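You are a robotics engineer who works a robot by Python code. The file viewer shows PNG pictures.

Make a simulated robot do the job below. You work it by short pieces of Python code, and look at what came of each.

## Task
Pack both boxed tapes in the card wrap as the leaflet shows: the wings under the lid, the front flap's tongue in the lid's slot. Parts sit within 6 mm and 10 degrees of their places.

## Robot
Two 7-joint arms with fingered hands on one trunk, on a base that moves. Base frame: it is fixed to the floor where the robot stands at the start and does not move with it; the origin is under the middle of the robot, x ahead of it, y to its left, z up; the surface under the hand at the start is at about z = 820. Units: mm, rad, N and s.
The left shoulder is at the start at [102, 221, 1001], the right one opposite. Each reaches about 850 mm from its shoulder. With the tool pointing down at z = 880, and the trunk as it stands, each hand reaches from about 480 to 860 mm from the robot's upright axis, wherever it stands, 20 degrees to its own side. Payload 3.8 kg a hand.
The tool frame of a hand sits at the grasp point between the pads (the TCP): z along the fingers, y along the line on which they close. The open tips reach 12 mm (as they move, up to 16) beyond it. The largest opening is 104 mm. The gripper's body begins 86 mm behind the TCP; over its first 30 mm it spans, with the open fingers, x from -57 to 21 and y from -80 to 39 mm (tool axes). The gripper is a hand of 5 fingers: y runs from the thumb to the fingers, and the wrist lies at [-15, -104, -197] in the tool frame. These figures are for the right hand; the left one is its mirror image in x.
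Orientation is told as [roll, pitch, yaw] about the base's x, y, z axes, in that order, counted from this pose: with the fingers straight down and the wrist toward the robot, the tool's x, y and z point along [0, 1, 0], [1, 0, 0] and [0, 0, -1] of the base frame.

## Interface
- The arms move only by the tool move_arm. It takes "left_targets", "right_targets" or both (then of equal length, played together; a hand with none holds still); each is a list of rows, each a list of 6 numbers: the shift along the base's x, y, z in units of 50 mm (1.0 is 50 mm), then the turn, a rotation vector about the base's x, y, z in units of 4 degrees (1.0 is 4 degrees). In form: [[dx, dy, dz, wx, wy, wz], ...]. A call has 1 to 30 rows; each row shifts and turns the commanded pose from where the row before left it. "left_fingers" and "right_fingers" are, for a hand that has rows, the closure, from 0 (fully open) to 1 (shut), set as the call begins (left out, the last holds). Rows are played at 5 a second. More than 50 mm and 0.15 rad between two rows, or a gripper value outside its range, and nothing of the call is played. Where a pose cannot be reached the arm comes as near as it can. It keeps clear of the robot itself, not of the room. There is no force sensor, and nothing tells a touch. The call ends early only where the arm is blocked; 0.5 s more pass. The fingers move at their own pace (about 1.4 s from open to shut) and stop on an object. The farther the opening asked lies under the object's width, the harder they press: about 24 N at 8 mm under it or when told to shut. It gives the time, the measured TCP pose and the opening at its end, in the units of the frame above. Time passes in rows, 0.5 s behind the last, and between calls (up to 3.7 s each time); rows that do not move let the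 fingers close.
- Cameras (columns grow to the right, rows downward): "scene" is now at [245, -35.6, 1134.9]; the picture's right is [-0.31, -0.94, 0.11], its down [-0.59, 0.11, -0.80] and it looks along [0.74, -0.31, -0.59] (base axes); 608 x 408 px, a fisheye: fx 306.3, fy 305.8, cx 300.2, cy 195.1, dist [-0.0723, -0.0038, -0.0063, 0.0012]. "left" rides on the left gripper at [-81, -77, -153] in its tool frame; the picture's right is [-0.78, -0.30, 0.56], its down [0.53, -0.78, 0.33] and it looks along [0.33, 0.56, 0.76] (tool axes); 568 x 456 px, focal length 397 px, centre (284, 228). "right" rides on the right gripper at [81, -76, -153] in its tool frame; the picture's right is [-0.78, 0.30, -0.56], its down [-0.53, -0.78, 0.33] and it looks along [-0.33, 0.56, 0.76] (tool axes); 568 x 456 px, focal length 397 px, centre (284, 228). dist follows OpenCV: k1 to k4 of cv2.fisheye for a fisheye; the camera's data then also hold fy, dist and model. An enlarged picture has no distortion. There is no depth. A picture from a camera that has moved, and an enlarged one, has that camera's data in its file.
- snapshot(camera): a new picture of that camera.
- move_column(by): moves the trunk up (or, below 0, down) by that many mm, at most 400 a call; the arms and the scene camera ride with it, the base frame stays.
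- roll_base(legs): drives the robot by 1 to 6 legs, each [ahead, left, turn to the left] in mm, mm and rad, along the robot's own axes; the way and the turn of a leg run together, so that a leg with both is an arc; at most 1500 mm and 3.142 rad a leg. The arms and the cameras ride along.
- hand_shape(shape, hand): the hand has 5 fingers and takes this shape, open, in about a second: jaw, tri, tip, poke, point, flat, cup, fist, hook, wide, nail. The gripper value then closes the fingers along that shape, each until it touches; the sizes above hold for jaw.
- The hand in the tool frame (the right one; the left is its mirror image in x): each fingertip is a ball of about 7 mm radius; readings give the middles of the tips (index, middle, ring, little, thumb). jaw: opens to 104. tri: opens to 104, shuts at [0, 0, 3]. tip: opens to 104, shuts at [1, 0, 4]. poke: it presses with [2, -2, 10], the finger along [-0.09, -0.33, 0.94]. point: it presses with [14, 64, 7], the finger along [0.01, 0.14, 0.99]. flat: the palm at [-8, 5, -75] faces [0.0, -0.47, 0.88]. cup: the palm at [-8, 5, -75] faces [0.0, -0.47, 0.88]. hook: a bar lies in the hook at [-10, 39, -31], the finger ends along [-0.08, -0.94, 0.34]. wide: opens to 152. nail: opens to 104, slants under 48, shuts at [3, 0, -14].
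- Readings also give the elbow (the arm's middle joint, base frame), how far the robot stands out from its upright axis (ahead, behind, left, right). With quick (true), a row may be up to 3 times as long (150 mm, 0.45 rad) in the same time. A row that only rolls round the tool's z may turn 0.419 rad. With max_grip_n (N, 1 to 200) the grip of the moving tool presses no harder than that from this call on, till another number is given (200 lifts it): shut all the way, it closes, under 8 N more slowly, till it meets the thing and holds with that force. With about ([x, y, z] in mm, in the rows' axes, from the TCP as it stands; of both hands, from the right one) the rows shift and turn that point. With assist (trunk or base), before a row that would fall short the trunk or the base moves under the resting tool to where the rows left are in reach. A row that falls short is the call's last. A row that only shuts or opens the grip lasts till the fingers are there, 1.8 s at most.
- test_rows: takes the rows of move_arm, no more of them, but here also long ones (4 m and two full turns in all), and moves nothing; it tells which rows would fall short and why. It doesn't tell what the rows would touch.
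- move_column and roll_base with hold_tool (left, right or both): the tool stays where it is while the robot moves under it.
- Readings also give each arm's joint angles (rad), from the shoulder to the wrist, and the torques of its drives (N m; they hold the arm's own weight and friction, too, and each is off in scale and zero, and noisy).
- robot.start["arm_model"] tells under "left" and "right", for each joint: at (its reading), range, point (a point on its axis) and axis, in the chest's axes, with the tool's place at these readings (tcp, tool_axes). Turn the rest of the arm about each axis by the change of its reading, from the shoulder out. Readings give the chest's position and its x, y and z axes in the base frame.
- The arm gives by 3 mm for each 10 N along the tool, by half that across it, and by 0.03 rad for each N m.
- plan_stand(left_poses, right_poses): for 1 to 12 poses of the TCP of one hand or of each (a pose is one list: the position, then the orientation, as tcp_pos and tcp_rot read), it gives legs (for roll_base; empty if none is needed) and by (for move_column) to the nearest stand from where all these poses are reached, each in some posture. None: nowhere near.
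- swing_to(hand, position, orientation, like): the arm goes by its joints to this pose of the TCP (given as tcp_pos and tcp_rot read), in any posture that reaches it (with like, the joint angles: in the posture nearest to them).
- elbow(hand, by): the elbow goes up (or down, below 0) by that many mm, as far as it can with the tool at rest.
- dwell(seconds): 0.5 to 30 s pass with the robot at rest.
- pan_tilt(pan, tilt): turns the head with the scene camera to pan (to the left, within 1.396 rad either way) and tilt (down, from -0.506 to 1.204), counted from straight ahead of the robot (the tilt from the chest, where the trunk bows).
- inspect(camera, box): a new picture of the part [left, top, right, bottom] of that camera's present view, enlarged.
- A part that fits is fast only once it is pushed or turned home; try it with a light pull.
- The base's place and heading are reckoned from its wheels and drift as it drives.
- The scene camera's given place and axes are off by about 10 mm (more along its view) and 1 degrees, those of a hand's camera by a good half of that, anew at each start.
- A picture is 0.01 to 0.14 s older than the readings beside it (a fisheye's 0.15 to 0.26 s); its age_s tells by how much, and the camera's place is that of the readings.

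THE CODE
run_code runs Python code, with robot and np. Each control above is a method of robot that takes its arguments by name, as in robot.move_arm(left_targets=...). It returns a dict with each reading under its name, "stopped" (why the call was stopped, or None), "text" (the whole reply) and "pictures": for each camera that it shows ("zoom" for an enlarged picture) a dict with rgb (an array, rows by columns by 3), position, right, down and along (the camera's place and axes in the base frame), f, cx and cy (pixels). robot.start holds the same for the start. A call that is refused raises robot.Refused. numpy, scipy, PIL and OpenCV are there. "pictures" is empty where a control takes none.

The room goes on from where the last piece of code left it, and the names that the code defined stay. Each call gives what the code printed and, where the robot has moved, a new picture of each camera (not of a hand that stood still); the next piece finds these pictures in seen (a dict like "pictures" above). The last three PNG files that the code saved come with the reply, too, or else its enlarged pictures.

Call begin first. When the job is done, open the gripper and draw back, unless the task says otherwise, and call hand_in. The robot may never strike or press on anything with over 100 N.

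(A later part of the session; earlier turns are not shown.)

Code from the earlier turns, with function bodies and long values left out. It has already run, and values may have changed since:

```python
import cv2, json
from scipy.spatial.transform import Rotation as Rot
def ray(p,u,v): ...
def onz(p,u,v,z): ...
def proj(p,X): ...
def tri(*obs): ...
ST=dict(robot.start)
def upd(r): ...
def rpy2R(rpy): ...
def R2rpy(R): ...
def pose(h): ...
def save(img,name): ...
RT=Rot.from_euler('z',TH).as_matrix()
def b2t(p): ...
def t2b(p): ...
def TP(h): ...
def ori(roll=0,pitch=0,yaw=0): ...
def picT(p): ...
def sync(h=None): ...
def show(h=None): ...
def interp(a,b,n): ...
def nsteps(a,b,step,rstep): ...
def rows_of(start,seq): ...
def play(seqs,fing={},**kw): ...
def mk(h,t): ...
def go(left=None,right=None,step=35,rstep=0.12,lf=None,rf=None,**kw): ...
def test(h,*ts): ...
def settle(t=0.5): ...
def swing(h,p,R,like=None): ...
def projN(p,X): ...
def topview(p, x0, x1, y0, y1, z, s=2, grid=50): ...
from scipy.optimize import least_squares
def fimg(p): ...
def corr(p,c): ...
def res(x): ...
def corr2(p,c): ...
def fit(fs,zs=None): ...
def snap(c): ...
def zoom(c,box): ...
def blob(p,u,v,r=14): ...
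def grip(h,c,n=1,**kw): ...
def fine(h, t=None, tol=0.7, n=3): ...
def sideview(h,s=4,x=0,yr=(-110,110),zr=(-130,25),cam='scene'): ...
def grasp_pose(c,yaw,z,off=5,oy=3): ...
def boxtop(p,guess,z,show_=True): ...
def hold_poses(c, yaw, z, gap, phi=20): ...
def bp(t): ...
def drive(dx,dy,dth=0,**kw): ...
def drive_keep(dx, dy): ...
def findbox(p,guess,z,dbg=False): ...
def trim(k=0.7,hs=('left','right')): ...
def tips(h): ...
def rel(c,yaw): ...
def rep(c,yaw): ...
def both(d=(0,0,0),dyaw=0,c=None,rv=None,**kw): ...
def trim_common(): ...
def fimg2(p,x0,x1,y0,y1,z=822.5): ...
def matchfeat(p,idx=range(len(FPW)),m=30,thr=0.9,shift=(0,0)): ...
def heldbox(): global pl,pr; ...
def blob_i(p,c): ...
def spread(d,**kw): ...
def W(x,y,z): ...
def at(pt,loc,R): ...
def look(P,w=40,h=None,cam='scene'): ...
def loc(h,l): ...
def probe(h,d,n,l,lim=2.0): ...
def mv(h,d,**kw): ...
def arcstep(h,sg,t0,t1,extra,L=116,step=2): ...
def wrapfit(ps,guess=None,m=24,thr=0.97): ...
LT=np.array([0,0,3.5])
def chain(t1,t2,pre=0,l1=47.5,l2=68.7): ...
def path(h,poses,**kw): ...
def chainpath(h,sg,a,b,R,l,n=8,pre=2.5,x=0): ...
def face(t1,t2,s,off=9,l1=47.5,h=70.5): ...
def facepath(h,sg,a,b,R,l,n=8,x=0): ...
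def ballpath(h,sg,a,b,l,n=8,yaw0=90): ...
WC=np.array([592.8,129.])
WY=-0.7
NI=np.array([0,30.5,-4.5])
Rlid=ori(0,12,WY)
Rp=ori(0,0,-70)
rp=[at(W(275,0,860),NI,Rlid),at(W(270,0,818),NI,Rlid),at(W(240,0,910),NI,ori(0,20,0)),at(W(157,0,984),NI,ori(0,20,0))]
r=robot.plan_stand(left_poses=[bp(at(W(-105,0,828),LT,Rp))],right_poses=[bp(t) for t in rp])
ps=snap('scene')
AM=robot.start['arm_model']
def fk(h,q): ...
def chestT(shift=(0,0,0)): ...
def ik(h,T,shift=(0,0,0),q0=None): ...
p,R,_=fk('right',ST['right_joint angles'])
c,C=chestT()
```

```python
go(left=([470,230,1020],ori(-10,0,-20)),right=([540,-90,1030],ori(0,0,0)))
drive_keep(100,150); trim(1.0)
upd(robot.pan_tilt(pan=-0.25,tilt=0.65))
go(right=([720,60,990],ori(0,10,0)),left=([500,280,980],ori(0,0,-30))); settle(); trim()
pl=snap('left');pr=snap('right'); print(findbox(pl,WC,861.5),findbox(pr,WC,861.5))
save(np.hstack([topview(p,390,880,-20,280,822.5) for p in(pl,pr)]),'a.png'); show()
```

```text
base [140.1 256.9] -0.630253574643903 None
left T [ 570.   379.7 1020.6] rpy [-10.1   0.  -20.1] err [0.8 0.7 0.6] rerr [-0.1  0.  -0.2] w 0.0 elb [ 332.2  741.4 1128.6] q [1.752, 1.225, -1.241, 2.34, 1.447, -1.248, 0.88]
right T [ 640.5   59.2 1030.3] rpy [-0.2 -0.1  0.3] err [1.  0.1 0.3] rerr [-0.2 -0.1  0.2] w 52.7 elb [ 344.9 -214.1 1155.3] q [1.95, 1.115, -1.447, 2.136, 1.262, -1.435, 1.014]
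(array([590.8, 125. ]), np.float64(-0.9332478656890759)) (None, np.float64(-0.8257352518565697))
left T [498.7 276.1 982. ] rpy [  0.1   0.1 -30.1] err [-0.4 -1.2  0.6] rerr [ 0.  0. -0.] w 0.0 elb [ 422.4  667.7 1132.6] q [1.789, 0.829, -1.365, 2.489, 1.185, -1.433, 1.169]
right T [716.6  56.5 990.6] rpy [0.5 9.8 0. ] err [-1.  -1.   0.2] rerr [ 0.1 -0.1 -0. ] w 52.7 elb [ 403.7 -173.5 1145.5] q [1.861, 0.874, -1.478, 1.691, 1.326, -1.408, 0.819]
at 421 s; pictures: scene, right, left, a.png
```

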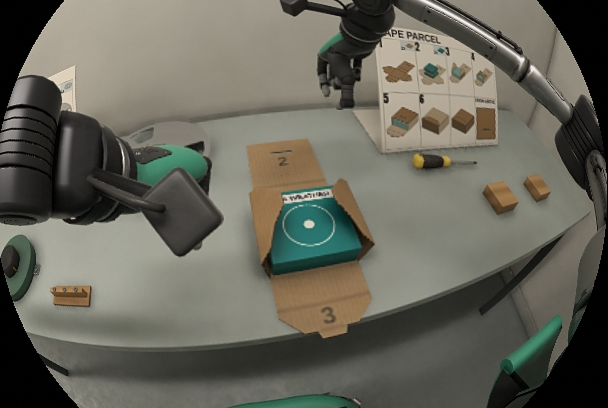

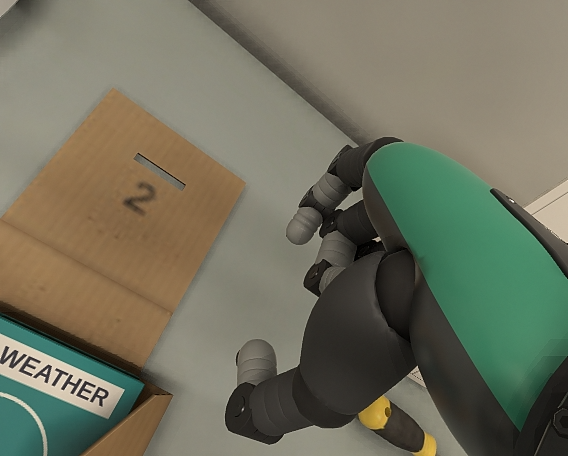

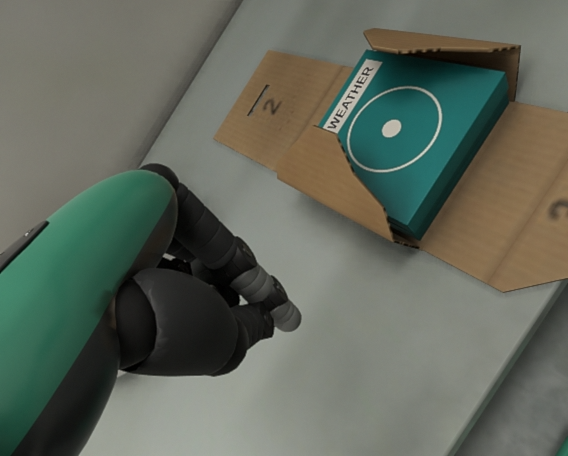

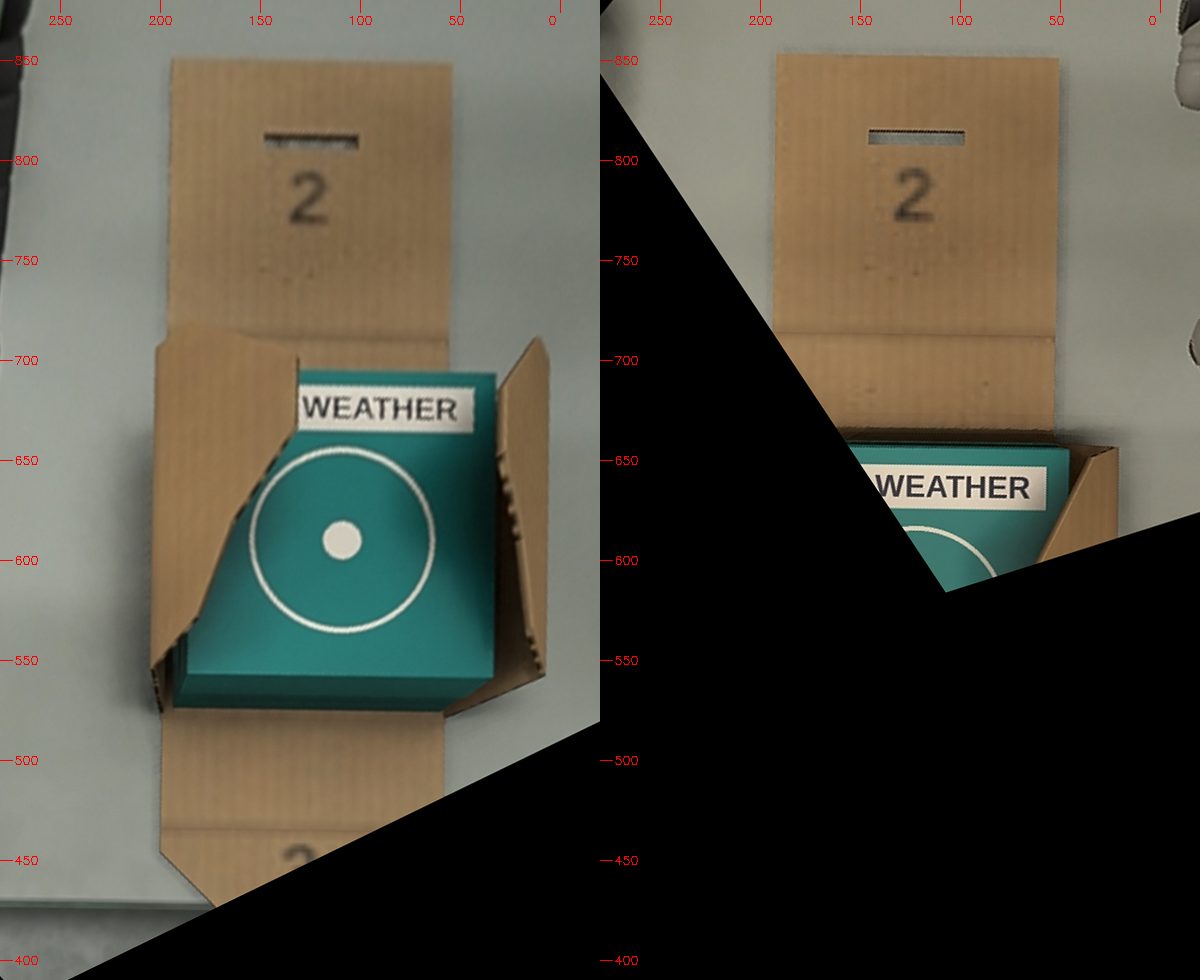

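```python
WC=np.array([591.8,125.8]); WY=-0.9
Rp=ori(0,0,-80); Rlid=ori(0,11,WY)
print(test('left',at(W(-132,0,900),LT,Rp),at(W(-132,0,826),LT,Rp))); print(test('right',at(W(272,0,880),NI,Rlid),at(W(272,0,818),NI,Rlid)))
go(left=at(W(-132,0,900),LT,Rp),right=at(W(272,0,900),NI,Rlid)); trim(0.6)
go(left=at(W(-132,0,834),LT,Rp),right=at(W(272,0,828),NI,Rlid),step=10); trim(0.5); show()
probe('left',[0,0,-1.5],8,LT,3.2)
probe('right',[0,0,-1],12,NI,1.5)
z=look(W(255,0,830),25)
```

```text
every row is in reach
left fingertips at the last pose, as now bent (base frame): [[607.0, 193.0, 827.0], [618.0, 188.0, 876.0], [634.0, 189.0, 884.0], [645.0, 189.0, 890.0], [615.0, 183.0, 828.0]]
every row is in reach
right fingertips at the last pose, as now bent (base frame): [[993.0, 46.0, 824.0], [962.0, 48.0, 866.0], [955.0, 34.0, 875.0], [952.0, 23.0, 882.0], [931.0, 69.0, 838.0]]
left T [459.9 127.9 836.6] rpy [ -0.1  -0.1 -80.1] err [ 0.   0.  -0.5] rerr [-0.   0.1 -0. ] w 0.0 elb [ 476.2  559.8 1050.6] q [1.504, 0.414, -1.639, 2.11, 1.061, -0.935, 0.403]
right T [834.  122.1 829.7] rpy [-0.2 10.9 -0.8] err [0.5 0.  0.1] rerr [-0.1 -0.   0.1] w 52.7 elb [ 482.   -42.7 1084.4] q [1.614, 0.349, -1.578, 0.932, 1.223, -1.087, 0.672]
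[459.9 127.9 832.1] [458.4 127.6 832. ] -0.1 [-2.7 -6.1  0.9  7.5  1.9 -0.2] [16.5  0.4  4.7  2.5 -0.2  1.2  0. ]
[459.9 127.9 830.6] [457.8 127.8 831.5] 0.9 [-2.7 -6.1  0.9  7.5  1.9 -0.2] [16.3  0.5  4.8  2.5 -0.1  1.3  0. ]
[459.9 127.9 829.1] [457.6 128.6 829.9] 0.8 [-2.7 -6.1  0.9  7.5  1.9 -0.2] [16.4  0.   4.8  2.8 -0.2  1.2  0. ]
[459.9 127.9 827.6] [459.4 128.4 828.8] 1.2 [-2.7 -6.1  0.9  7.5  1.9 -0.2] [16.2  0.2  4.4  1.9 -0.3  1.1 -0.1]
[459.9 127.9 826.1] [459.3 128.3 828.6] 2.5 [-2.7 -6.1  0.9  7.5  1.9 -0.2] [14.6  0.8  3.4  1.  -0.2  0.9  0. ]
[459.9 127.9 824.6] [459.2 128.3 828.5] 3.9 [-2.7 -6.1  0.9  7.5  1.9 -0.2] [13.2  1.1  2.6  1.3 -0.2  0.6  0.1]
[864.3 121.6 827.2] [864.  123.1 827.8] 0.6 [  0.3  33.2 -11.2   0.8 -33.9 -12. ] [17.3 -0.5  5.3  1.  -0.3  0.4  0. ]
[864.3 121.6 826.2] [864.2 122.8 826.1] -0.1 [  0.3  33.2 -11.2   0.8 -33.9 -12. ] [17.3 -0.8  5.3  0.6 -0.3  0.5  0. ]
[864.3 121.6 825.2] [865.7 122.5 825.3] 0.1 [  0.3  33.2 -11.2   0.8 -33.9 -12. ] [17.3 -1.   5.2  0.5 -0.3  0.5 -0. ]
[864.3 121.6 824.2] [863.8 123.9 824.9] 0.7 [  0.3  33.2 -11.2   0.8 -33.9 -12. ] [17.5 -1.   5.2  0.6 -0.2  0.4  0. ]
[864.3 121.6 823.2] [864.6 121.7 824. ] 0.8 [  0.3  33.2 -11.2   0.8 -33.9 -12. ] [17.2 -1.1  5.4  0.8 -0.2  0.5 -0. ]
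[864.3 121.6 822.2] [865.9 122.7 822.1] -0.1 [  0.3  33.2 -11.2   0.8 -33.9 -12. ] [17.4 -0.8  5.3  0.5 -0.3  0.5  0. ]
[864.3 121.6 821.2] [865.8 122.2 821.8] 0.5 [  0.3  33.2 -11.2   0.8 -33.9 -12. ] [16.4  0.1  4.9  1.1 -0.3  0.3  0. ]
[864.3 121.6 820.2] [865.3 121.2 820.2] -0.1 [ -0.3  32.  -11.    0.8 -33.9 -12. ] [16.3 -0.5  4.6  0.9 -0.3  0.3  0. ]
[864.3 121.6 819.2] [865.4 120.8 820.9] 1.6 [ -0.4  33.4 -11.7   0.8 -33.9 -12. ] [15.7 -0.8  4.5  1.3 -0.1  0.2  0. ]
at 436 s; pictures: scene, right, left, 760_zoom.png
```

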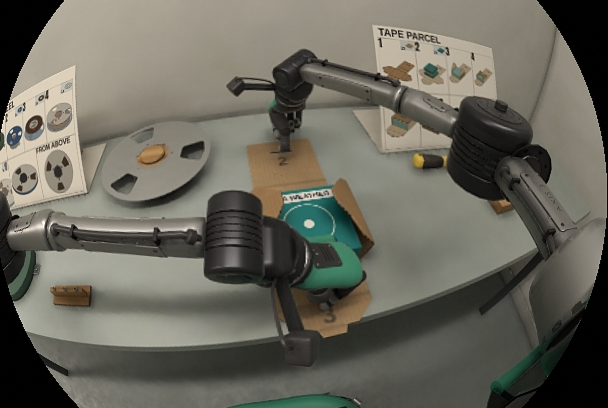

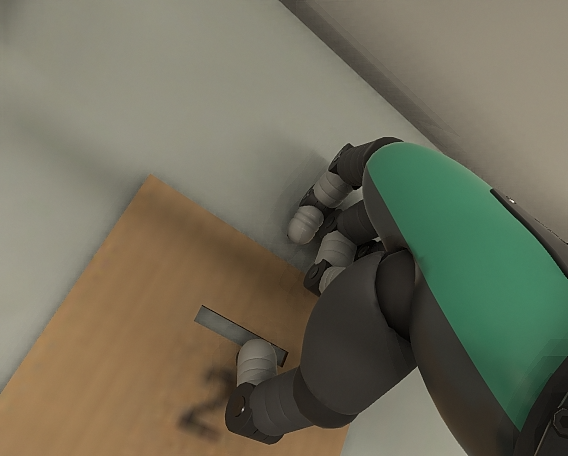

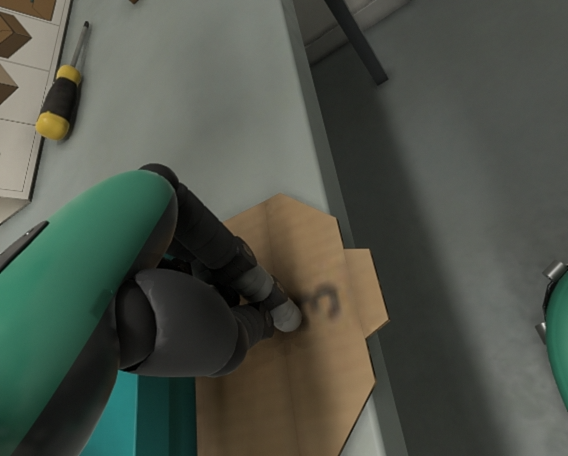

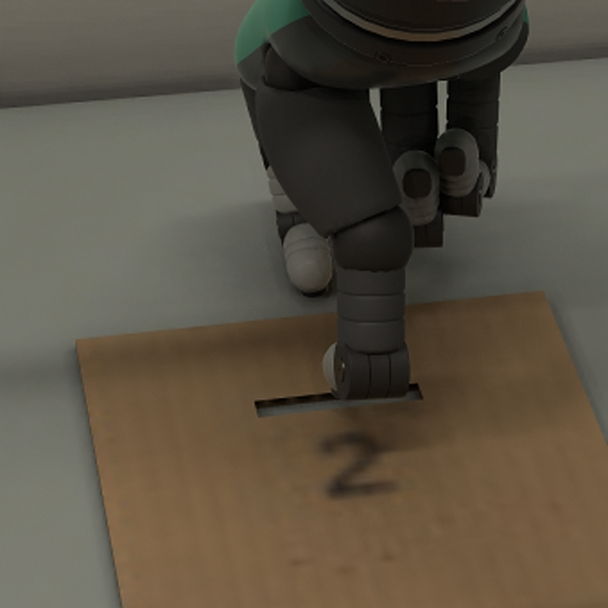

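```python
ims=[]
for x in(265,262,260,258,256.5):
    go(right=at(W(x,0,819.7),NI,Rlid),step=2); print(x,loc('right',NI),loc('left',LT),np.array(ST['right_fingertips'])[[0,4]].ravel(),np.array(ST['right_joint torques']),np.array(ST['left_joint torques']))
z=look(W(255,0,830),25); z=zoom('right',[240,170,370,290])
```

```text
265 [856.9 121.4 822.8] [459.2 128.4 828.4] [  0.2  33.6 -10.9   0.8 -33.9 -12. ] [14.5 -0.1  4.2  0.5  0.1 -0.3 -0.1] [14.1  0.4  3.   1.4 -0.1  0.5  0. ]
262 [855.8 121.2 821.3] [459.2 128.4 828.5] [  0.2  32.9 -10.9   0.8 -33.9 -12. ] [14.6 -0.1  4.2  1.1 -0.1 -0.1 -0. ] [14.1  0.2  2.9  1.1 -0.1  0.5  0. ]
260 [852.3 121.8 821.3] [459.1 128.4 828.4] [  0.2  32.9 -10.9   0.8 -33.9 -12. ] [14.4 -0.1  4.   1.1  0.1 -0.3 -0. ] [14.8  0.9  2.9  1.7 -0.1  0.4  0.1]
258 [851.  122.8 822.7] [459.1 128.4 828.5] [  0.3  34.8 -11.4   0.8 -33.9 -12. ] [13.4 -0.   3.9  0.9  0.2 -0.6 -0.1] [14.6  0.7  3.1  1.8  0.   0.4  0.1]
256.5 [850.1 121.9 822.1] [459.1 128.4 828.5] [  0.3  34.8 -11.4   0.8 -33.9 -12. ] [13.5 -0.2  3.5  1.3  0.4 -0.8 -0.1] [14.2  0.4  3.   1.  -0.2  0.4  0. ]
at 440 s; pictures: scene, right, 769_zoom.png, 771_zoom.png
```

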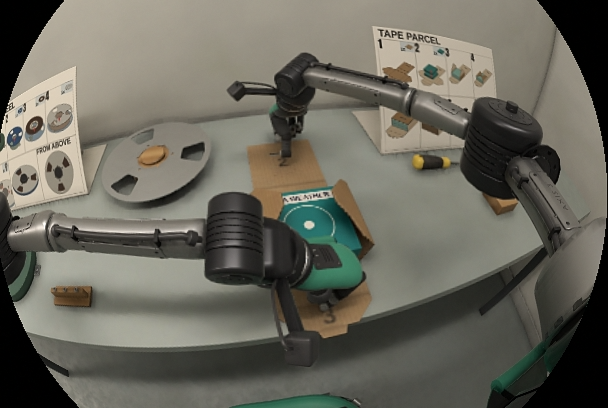

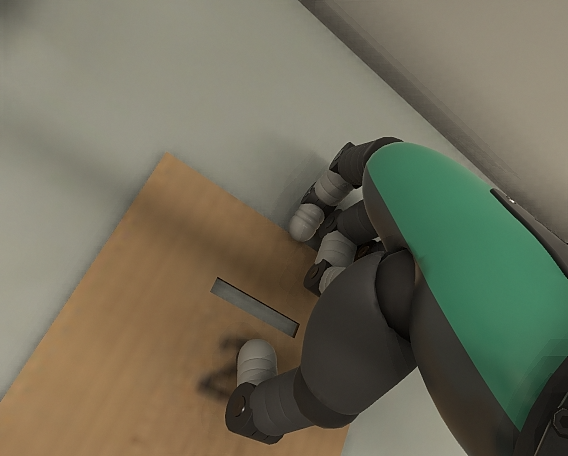

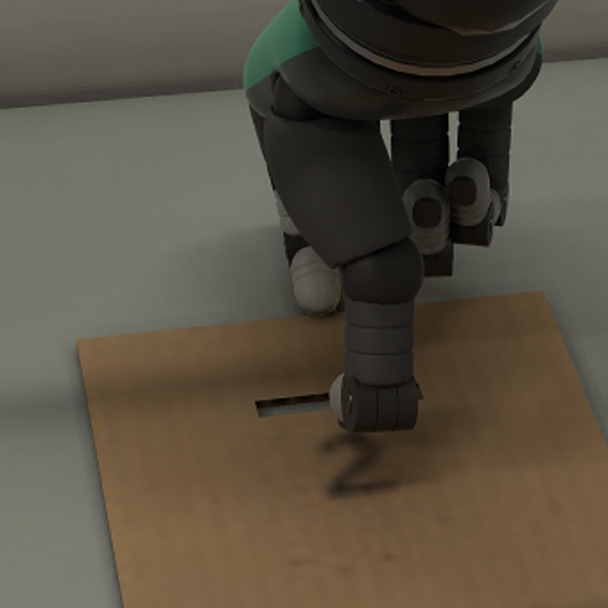

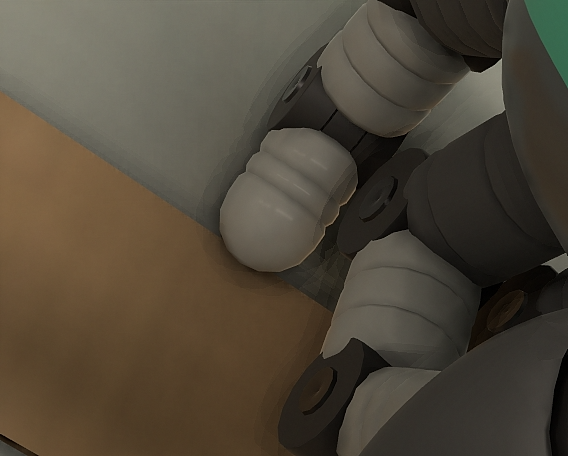

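```python
def lchain(t1,t2,pre=0,l1=52,l2=138.3):
    a=np.radians(t1);b=np.radians(t1+t2)
    return 69.75+l1*np.cos(a)+(l2-pre)*np.cos(b), 821+l1*np.sin(a)+(l2-pre)*np.sin(b)
def lidpath(a,b,n=8,l=NI):
    ps=[]
    for s in np.linspace(0,1,n+1)[1:]:
        t1,t2,pre,tilt=np.array(a)+(np.array(b)-np.array(a))*s
        x,z=lchain(t1,t2,pre); ps.append(at(W(x,0,z),l,ori(0,tilt,WY)))
    return path('right',ps)
ims=[]
for a,b in(((0,0,4,11),(3,3,4.5,11)),((3,3,4.5,11),(8,8,4.5,14)),((8,8,4.5,14),(16,15,4.5,18))):
    lidpath(a,b); print(b,loc('right',NI),loc('left',LT),np.array(ST['right_fingertips'])[[0,4]].ravel(),np.array(ST['right_joint torques']))
    ims.append(snap('right')['rgb'])
save(np.hstack(ims),'a.png'); z=look(W(200,0,870),60)
```

```text
(3, 3, 4.5, 11) [848.7 121.9 837. ] [457.2 129.6 828.8] [  0.1  34.2 -11.    0.8 -33.9 -12. ] [15.3 -2.1  5.   1.8  0.7 -0.8 -0.1]
(8, 8, 4.5, 14) [843.  120.7 865.9] [456.8 128.  828.9] [ -0.2  32.5 -11.    0.8 -33.9 -12. ] [14.7 -1.1  4.8  2.5  0.9 -1.1 -0.1]
(16, 15, 4.5, 18) [828.5 121.9 904.9] [456.7 128.  828.9] [  0.6  31.7 -11.1   0.8 -33.9 -12. ] [14.5 -1.3  4.7  1.2  0.7 -1.1 -0.2]
at 446 s; pictures: scene, right, a.png
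```

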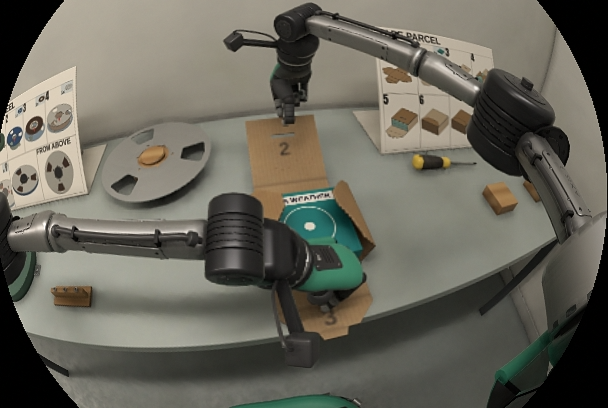

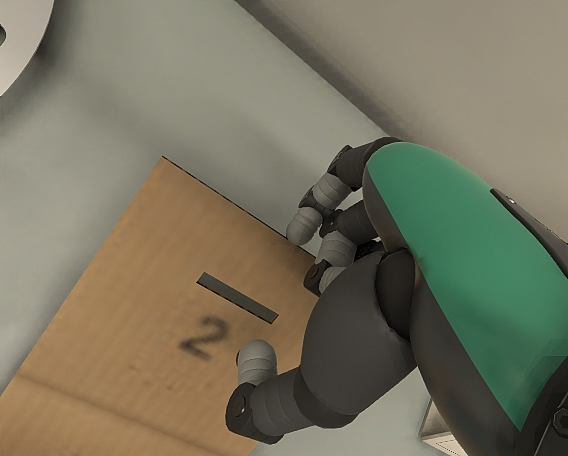

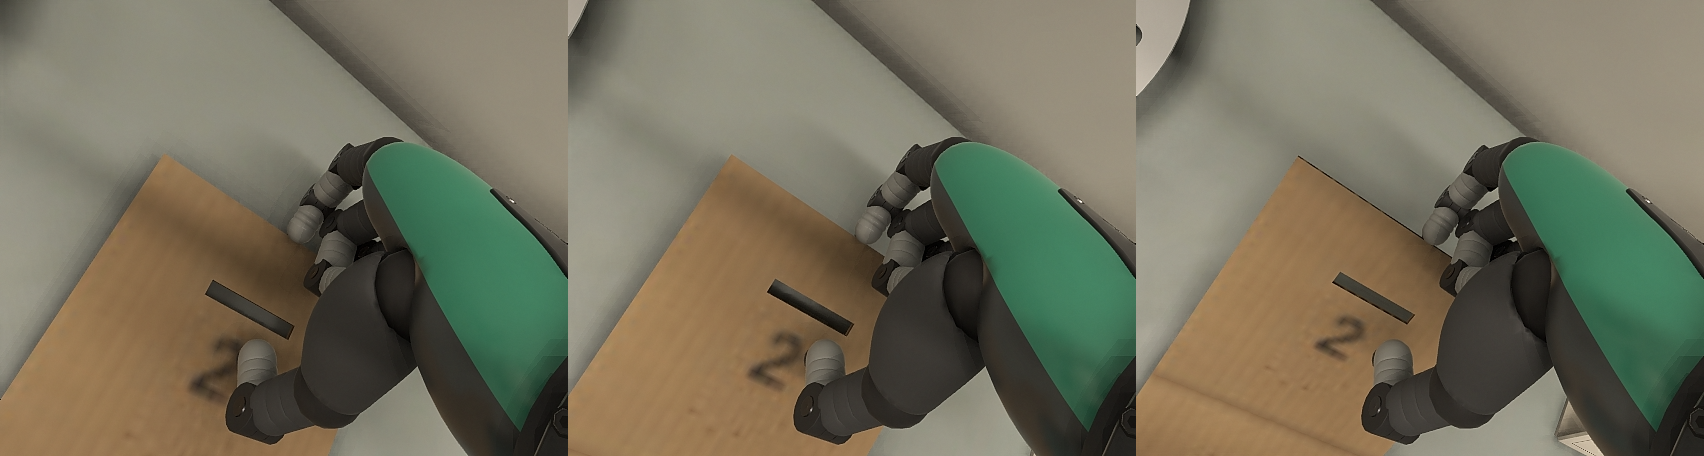

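```python
ims=[]
for a,b in(((16,15,4.5,18),(26,22,4.5,20)),((26,22,4.5,20),(40,26,5,20)),((40,26,5,20),(56,28,8,18))):
    lidpath(a,b,n=10); print(b,loc('right',NI),loc('left',LT),np.array(ST['right_fingertips'])[[0,4]].ravel(),np.array(ST['right_joint torques']))
    ims.append(snap('right')['rgb'])
save(np.hstack(ims),'a.png'); show('right')
```

```text
(26, 22, 4.5, 20) [798.8 122.1 943.6] [457.2 127.9 828.9] [  0.1  33.4 -10.9   0.8 -33.9 -12. ] [16.8 -0.8  6.2 -0.2 -0.2  0.2 -0. ]
(40, 26, 5, 20) [756.8 125.  977. ] [457.2 127.9 828.9] [  0.1  33.4 -10.9   0.8 -33.9 -12. ] [15.7 -0.5  6.9 -0.2 -0.1  0.1 -0. ]
(56, 28, 8, 18) [704.3 125.3 993.2] [457.3 127.8 828.9] [  0.1  33.4 -10.9   0.8 -33.9 -12. ] [13.9 -1.7  7.  -0.7 -0.2  0.1 -0. ]
right T [673.9 125.8 998.3] rpy [-0.2 18.  -1.1] err [ 0.   1.3 -0.5] rerr [-0.2 -0.  -0.2] w 52.1 elb [ 435.7 -138.1 1155. ] q [1.909, 0.719, -1.477, 1.695, 1.438, -1.571, 0.976]
at 454 s; pictures: scene, right, a.png
```

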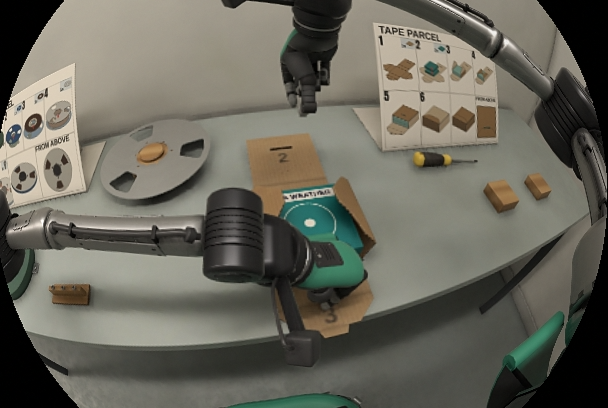

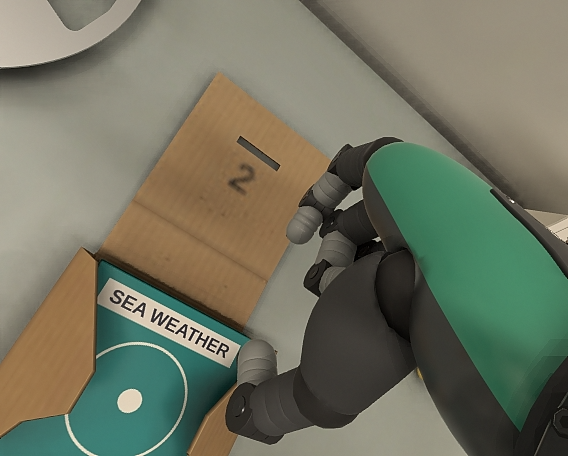

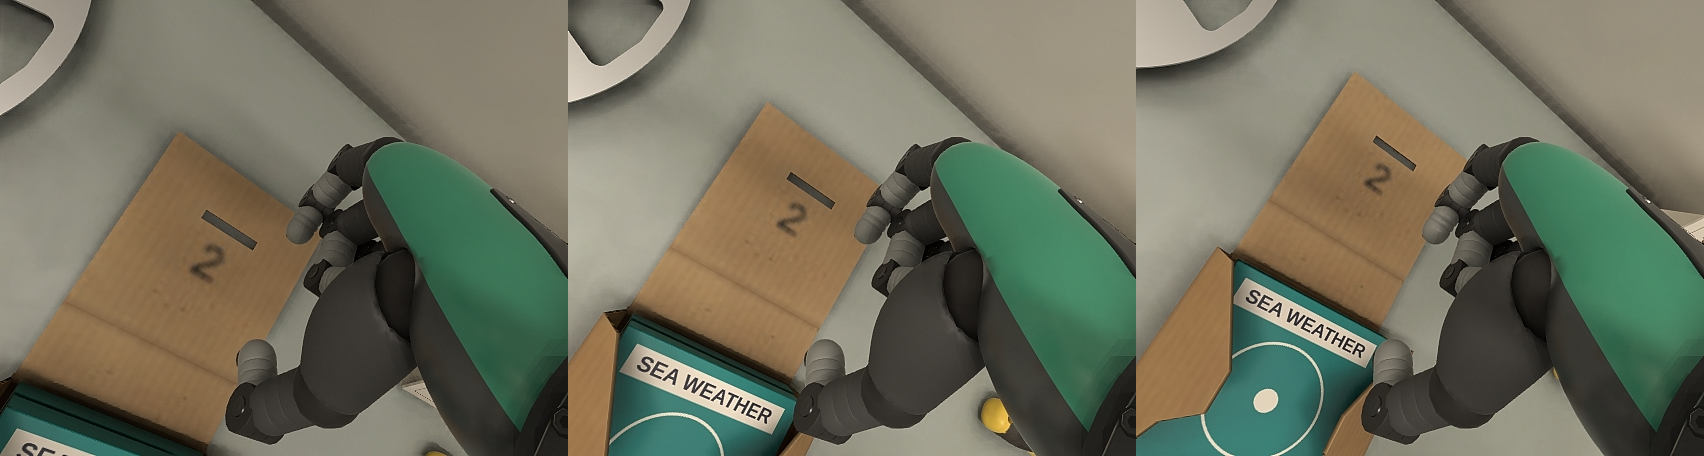

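```python
def toW(P):
    a=np.radians(WY); d=np.asarray(P)[:2]-WC
    return np.array([d[0]*np.cos(a)+d[1]*np.sin(a),-d[0]*np.sin(a)+d[1]*np.cos(a),P[2]])
p1=snap('right')
go(right=([760,-10,960],ori(0,10,15))); settle(); p2=snap('right'); save(p2['rgb'],'a.png')
```

```text
at 456 s; pictures: scene, right, a.png
```

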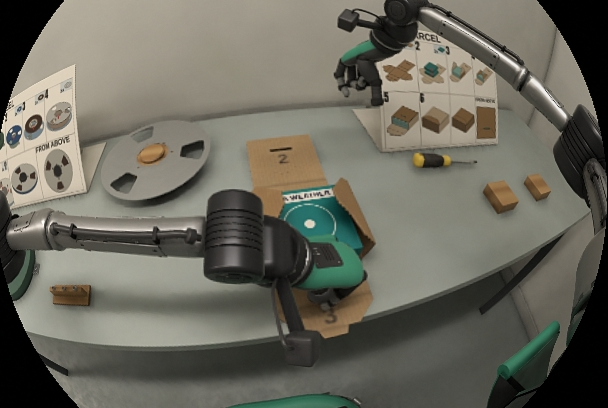

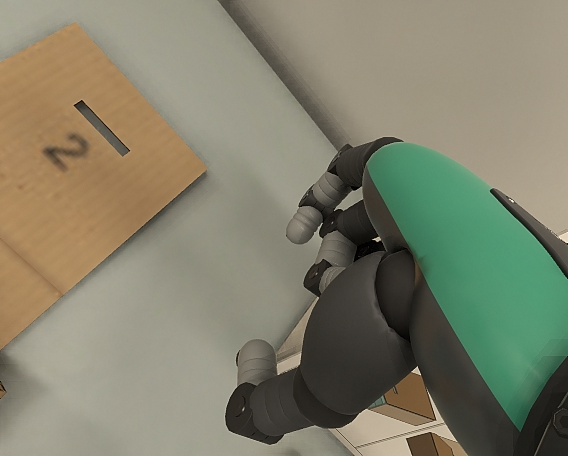

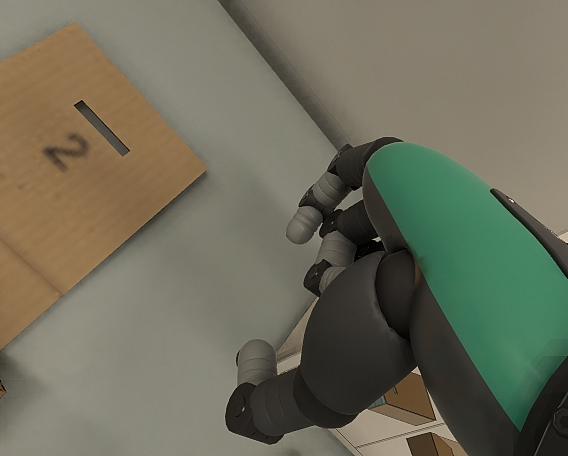

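```python
for a,b in(((219,72),(75,21)),((268,280),(62,294)),((280,164),(130,150)),((242,135),(83,99))):
    X,e=tri((p1,*a),(p2,*b)); print(toW(X),e)
```

```text
[257.8  69.3 834.2] [0.9, 0.9]
[120.7 -70.4 825.2] [0.4, 0.4]
[222.6 -23.9 829.5] [0.4, 0.4]
[221.8  22.1 832.5] [0.6, 0.6]
at 456 s; pictures: none, as the robot has not moved
```

```python
R14=ori(0,14,WY); IB=np.array([0.2,33.3,-11])
print(test('right',at(W(274,0,900),NI,R14),at(W(274,0,820),NI,R14)))
go(right=at(W(274,0,900),NI,R14)); trim(0.6,['right']); go(right=at(W(274,0,828),NI,R14),step=10); trim(0.5,['right'])
go(right=at(W(273,0,821),NI,R14),step=2); print(toW(loc('right',NI)),np.array(ST['right_joint torques']))
ims=[]
for x in(263,258,254,250):
    go(right=at(W(x,0,821),NI,R14),step=2); print(x,toW(loc('right',IB)),loc('left',LT),np.array(ST['right_fingertips'])[[0,4]].ravel(),np.array(ST['right_joint torques']))
    ims.append(zoom('right',[230,160,380,300])['rgb'])
save(np.vstack([np.hstack(ims[:2]),np.hstack(ims[2:])]),'a.png')
```

```text
every row is in reach
right fingertips at the last pose, as now bent (base frame): [[995.0, 44.0, 825.0], [966.0, 45.0, 869.0], [960.0, 30.0, 878.0], [957.0, 20.0, 885.0], [934.0, 66.0, 843.0]]
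[273.3  -0.3 821.4] [17.6 -0.1  4.9  0.7 -0.2  0.5 -0.1]
263 [267.3  -1.8 828.5] [458.2 128.8 828.5] [  0.1  33.4 -10.9   0.8 -33.9 -12. ] [17.9 -0.6  5.   0.5 -0.2  0.4 -0. ]
258 [262.8   0.5 828.4] [458.2 128.8 828.5] [  0.1  33.4 -10.9   0.8 -33.9 -12. ] [17.5 -0.2  5.3  0.8 -0.2  0.3 -0. ]
254 [258.7   0.5 828.2] [458.3 128.8 828.5] [  0.1  33.4 -10.9   0.8 -33.9 -12. ] [16.6 -0.3  5.3  1.1 -0.2  0.4  0. ]
250 [254.5  -0.4 826.5] [458.3 128.8 828.5] [  0.1  33.4 -10.9   0.8 -33.9 -12. ] [17.3 -0.4  5.5  0.6 -0.1  0.1 -0. ]
at 464 s; pictures: scene, right, a.png
```

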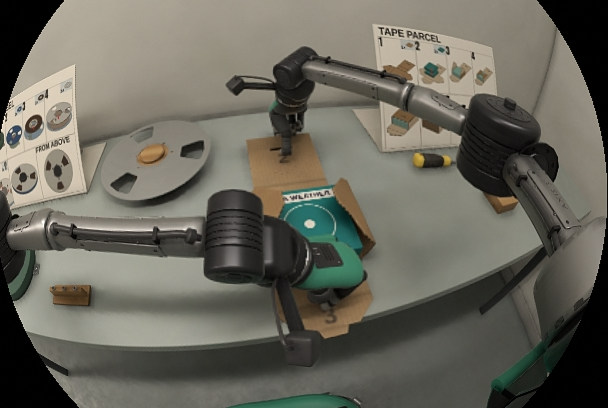

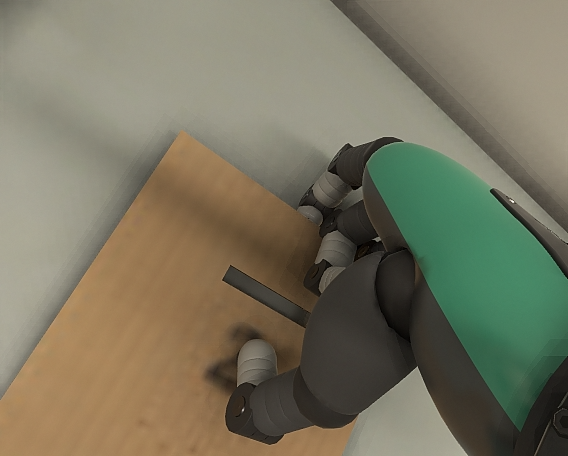

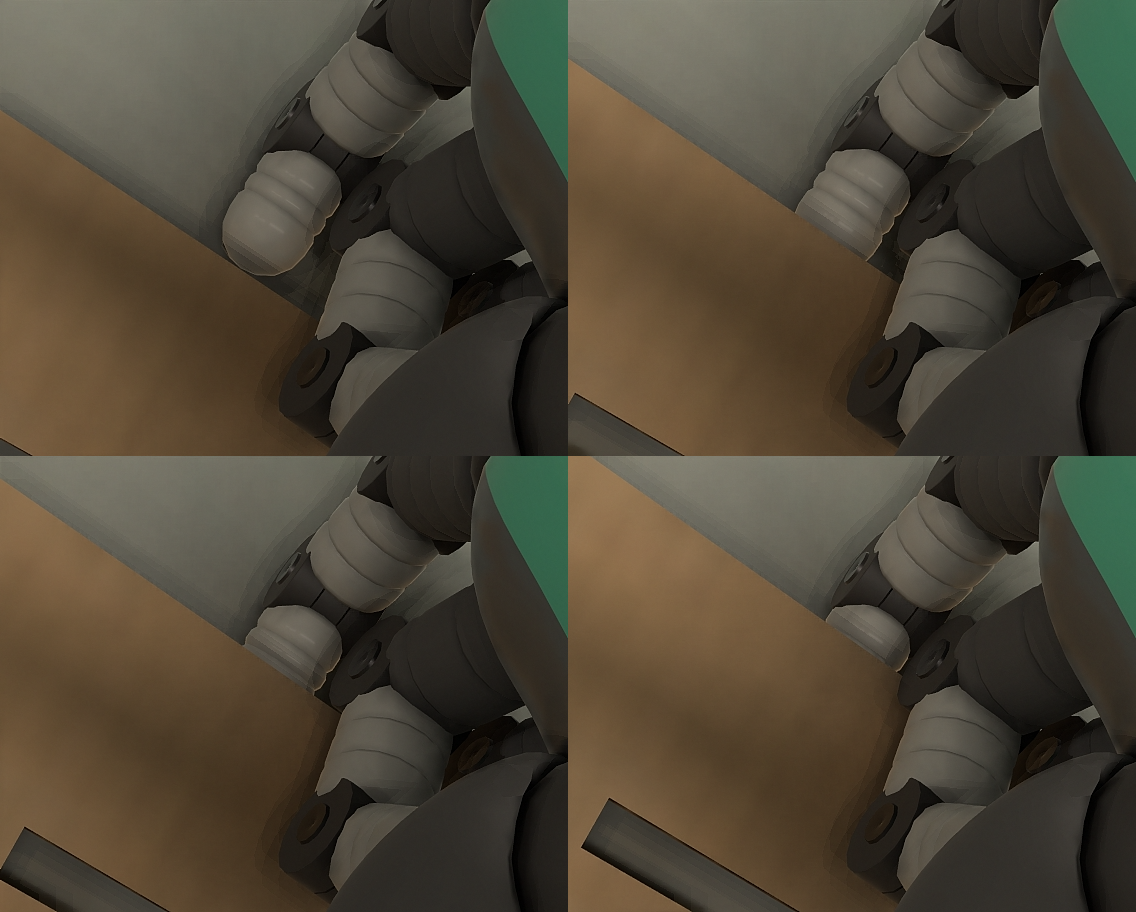

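```python
def lface(t1,t2,s,off=9,l1=52):
    a=np.radians(t1);b=np.radians(t1+t2)
    return 69.75+l1*np.cos(a)+s*np.cos(b)+off*np.sin(b), 821+l1*np.sin(a)+s*np.sin(b)-off*np.cos(b)
def lfacepath(a,b,n=8,l=IB,y=0):
    ps=[]
    for s in np.linspace(0,1,n+1)[1:]:
        t1,t2,ss,off,tilt=np.array(a)+(np.array(b)-np.array(a))*s
        x,z=lface(t1,t2,ss,off); ps.append(at(W(x,y,z),l,ori(0,tilt,WY)))
    return path('right',ps)
print(lface(3,2.3,132,9))
ims=[]
for a,b in(((3,2.3,132,9,14),(12,9,129,9,20)),((12,9,129,9,20),(26,18,128,9,22)),((26,18,128,9,22),(42,24,128,9,22)),((42,24,128,9,22),(58,28,128,9,18))):
    lfacepath(a,b,n=10); print(b,toW(loc('right',IB)),np.array(ST['right_fingertips'])[[0,4]].ravel(),np.array(ST['right_joint torques']))
    ims.append(snap('right')['rgb'])
save(np.vstack([np.hstack(ims[:2]),np.hstack(ims[2:])]),'a.png'); show('right')
```

```text
(np.float64(253.94573125462173), np.float64(826.952864983918))
(12, 9, 129, 9, 20) [243.5   0.6 870.6] [  0.1  33.4 -10.9   0.8 -33.9 -12. ] [18.  -0.2  5.9  1.1 -0.1  0.3 -0. ]
(26, 18, 128, 9, 22) [214.4   0.6 928.8] [  0.1  33.4 -10.9   0.8 -33.9 -12. ] [17.2 -1.2  6.4  0.4  0.   0.1 -0.1]
(42, 24, 128, 9, 22) [168.3   0.3 972.1] [  0.1  33.4 -10.9   0.8 -33.9 -12. ] [16.1 -1.1  7.1 -0.2 -0.   0.1 -0.1]
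(58, 28, 128, 9, 18) [114.6   1.9 993.6] [  0.1  33.4 -10.9   0.8 -33.9 -12. ] [13.6 -1.5  7.3 -0.5 -0.1  0.  -0.1]
right T [671.4 126.4 993.3] rpy [ 0.3 17.8 -1. ] err [-0.5  2.   1.3] rerr [ 0.3 -0.2 -0.2] w 52.1 elb [ 430.8 -141.6 1149.5] q [1.871, 0.733, -1.457, 1.719, 1.415, -1.566, 0.983]
at 474 s; pictures: scene, right, a.png
```

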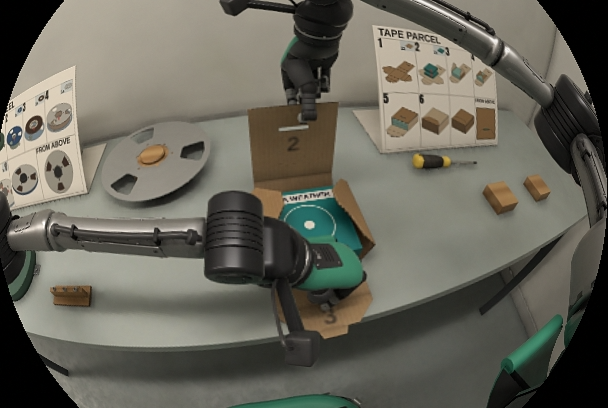

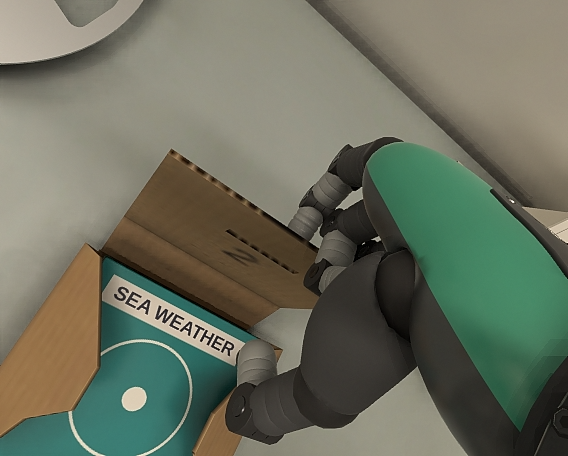

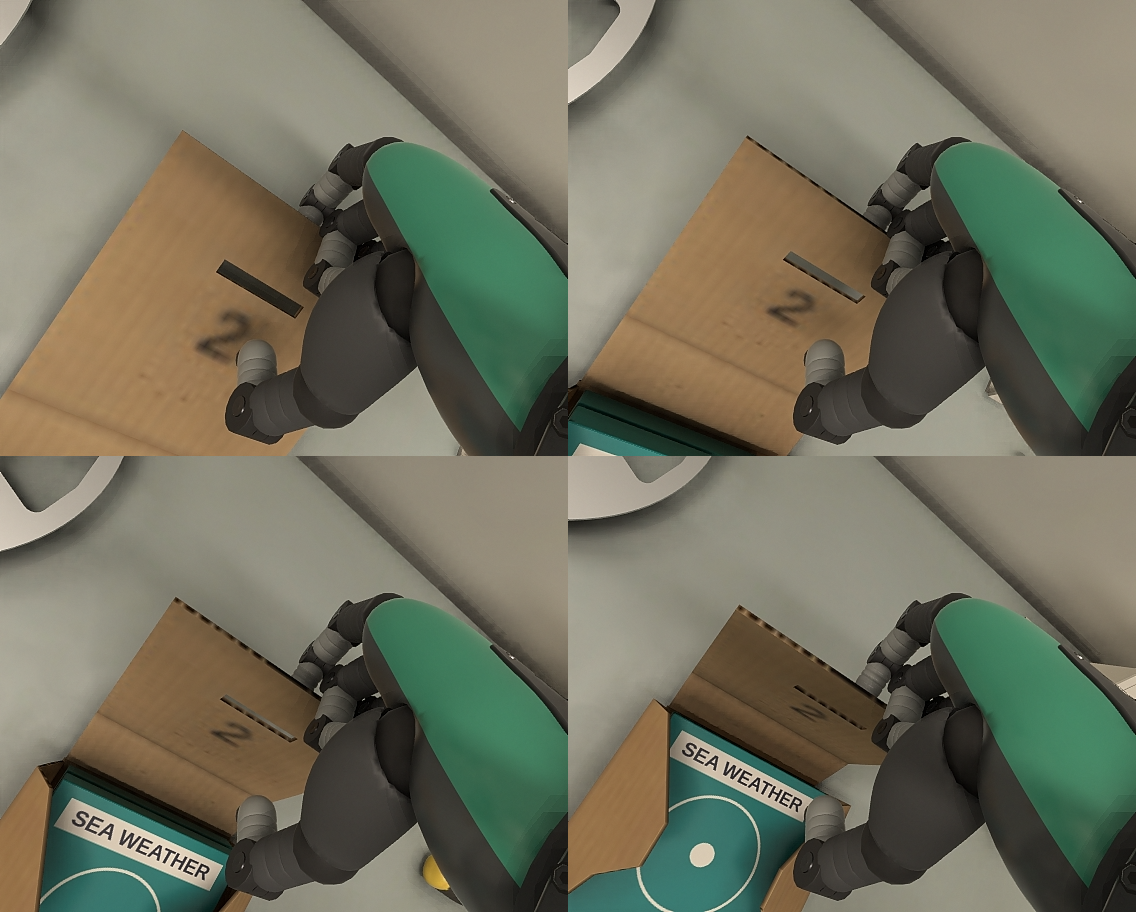

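```python
ims=[]
for a,b in(((58,28,128,9,18),(75,30,127,9,12)),((75,30,127,9,12),(89,33,126,9,8))):
    lfacepath(a,b,n=8); print(b,toW(loc('right',IB)),np.array(ST['right_fingertips'])[[0,4]].ravel(),np.array(ST['right_joint torques']))
    ims.append(snap('right')['rgb'])
mv('left',[0,0,12],step=3); mv('left',[-10,40,30],step=12); go(left=([480,330,900],ori(0,-10,-70))); settle(); trim(0.7,['left'])
save(np.hstack(ims),'a.png'); show(); z=look(W(0,0,880),75)
```

```text
(75, 30, 127, 9, 12) [ 57.1   0.2 997.9] [  0.1  33.4 -10.9   0.8 -33.9 -12. ] [12.  -1.6  6.3 -0.7 -0.1 -0.  -0.1]
(89, 33, 126, 9, 8) [ 10.9   0.5 985.5] [ -0.5  33.6 -10.7   0.8 -33.9 -12. ] [ 9.5 -0.9  6.  -0.1 -0.1  0.1  0. ]
left T [479.7 318.7 896.9] rpy [ -0.2  -9.6 -70.9] err [-0.1 -3.4 -0.9] rerr [ 0.1  0.1 -0.3] w 0.0 elb [ 307.1  748.6 1098. ] q [1.522, 1.309, -1.534, 2.508, 1.417, -0.702, -0.031]
right T [569.4 126.8 980.5] rpy [ 0.3  8.1 -0.8] err [0.5 0.9 2.1] rerr [0.3 0.1 0.1] w 52.6 elb [ 382.6 -195.3 1148. ] q [1.857, 0.976, -1.449, 2.285, 1.274, -1.557, 1.3]
at 484 s; pictures: scene, right, left, a.png
```

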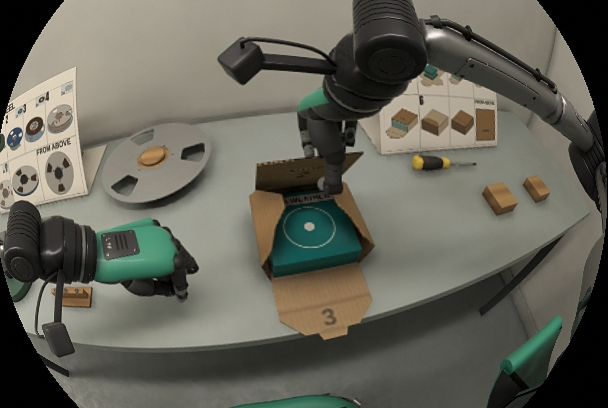

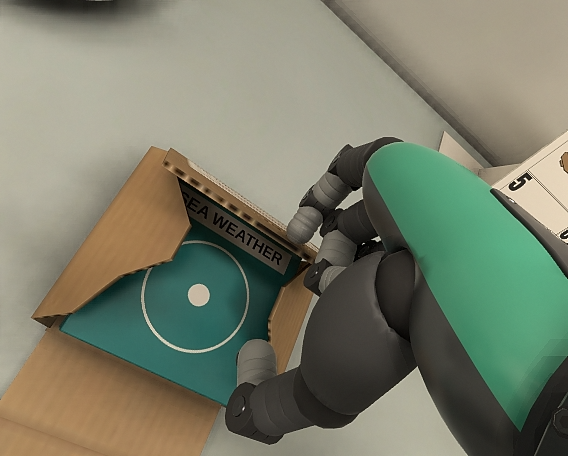

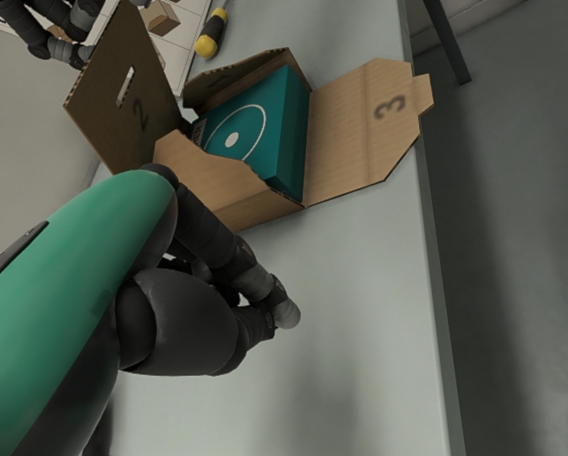

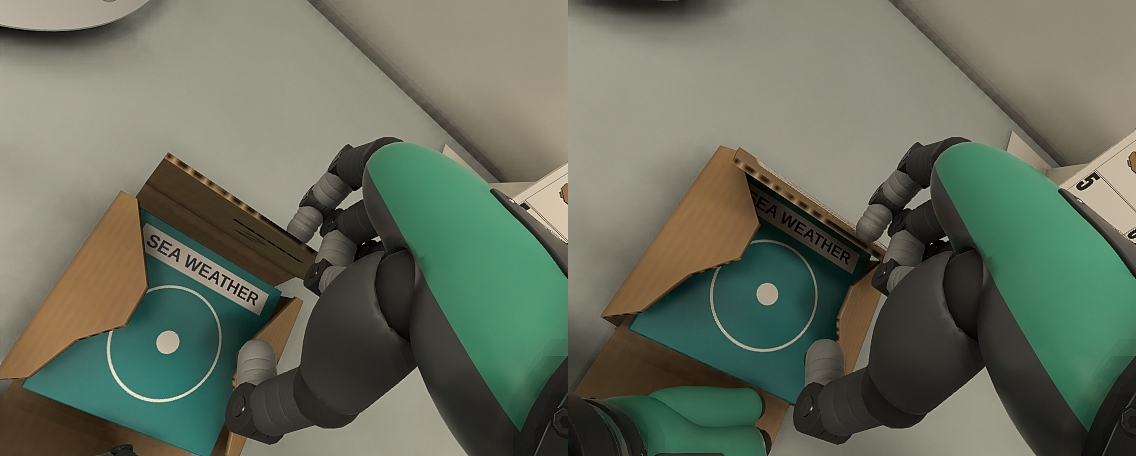

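```python
ims=[];im2=[]
for a,b in(((89,33,126,9,8),(90,46,119,9.5,10)),((90,46,119,9.5,10),(90,58,108,10,12)),((90,58,108,10,12),(90,70,100,10,12))):
    lfacepath(a,b,n=8); print(b,toW(loc('right',IB)),np.array(ST['right_fingertips'])[[0,4]].ravel(),np.array(ST['right_joint torques']))
    ims.append(look(W(-10,0,880),75)['rgb']); im2.append(cv2.resize(zoom('left',[40,0,340,240])['rgb'],(608,488)))
save(np.vstack([np.hstack(ims),np.hstack(im2)]),'a.png')
```

```text
(90, 46, 119, 9.5, 10) [ -9.1   0.4 965.4] [  0.5  33.1 -10.    0.8 -33.9 -12. ] [ 8.6 -1.6  4.8 -0.6 -0.2  0.1 -0.1]
(90, 58, 108, 10, 12) [-16.1  -0.6 941.6] [  0.5  33.1 -10.    0.8 -33.9 -12. ] [ 8.2 -0.4  4.5  0.1 -0.2 -0.1 -0. ]
(90, 70, 100, 10, 12) [-21.1   0.9 918.8] [  0.   31.9 -11.1   0.8 -33.9 -12. ] [ 8.2 -1.2  4.2  0.9 -0.1  0.2 -0. ]
at 493 s; pictures: scene, right, a.png
```

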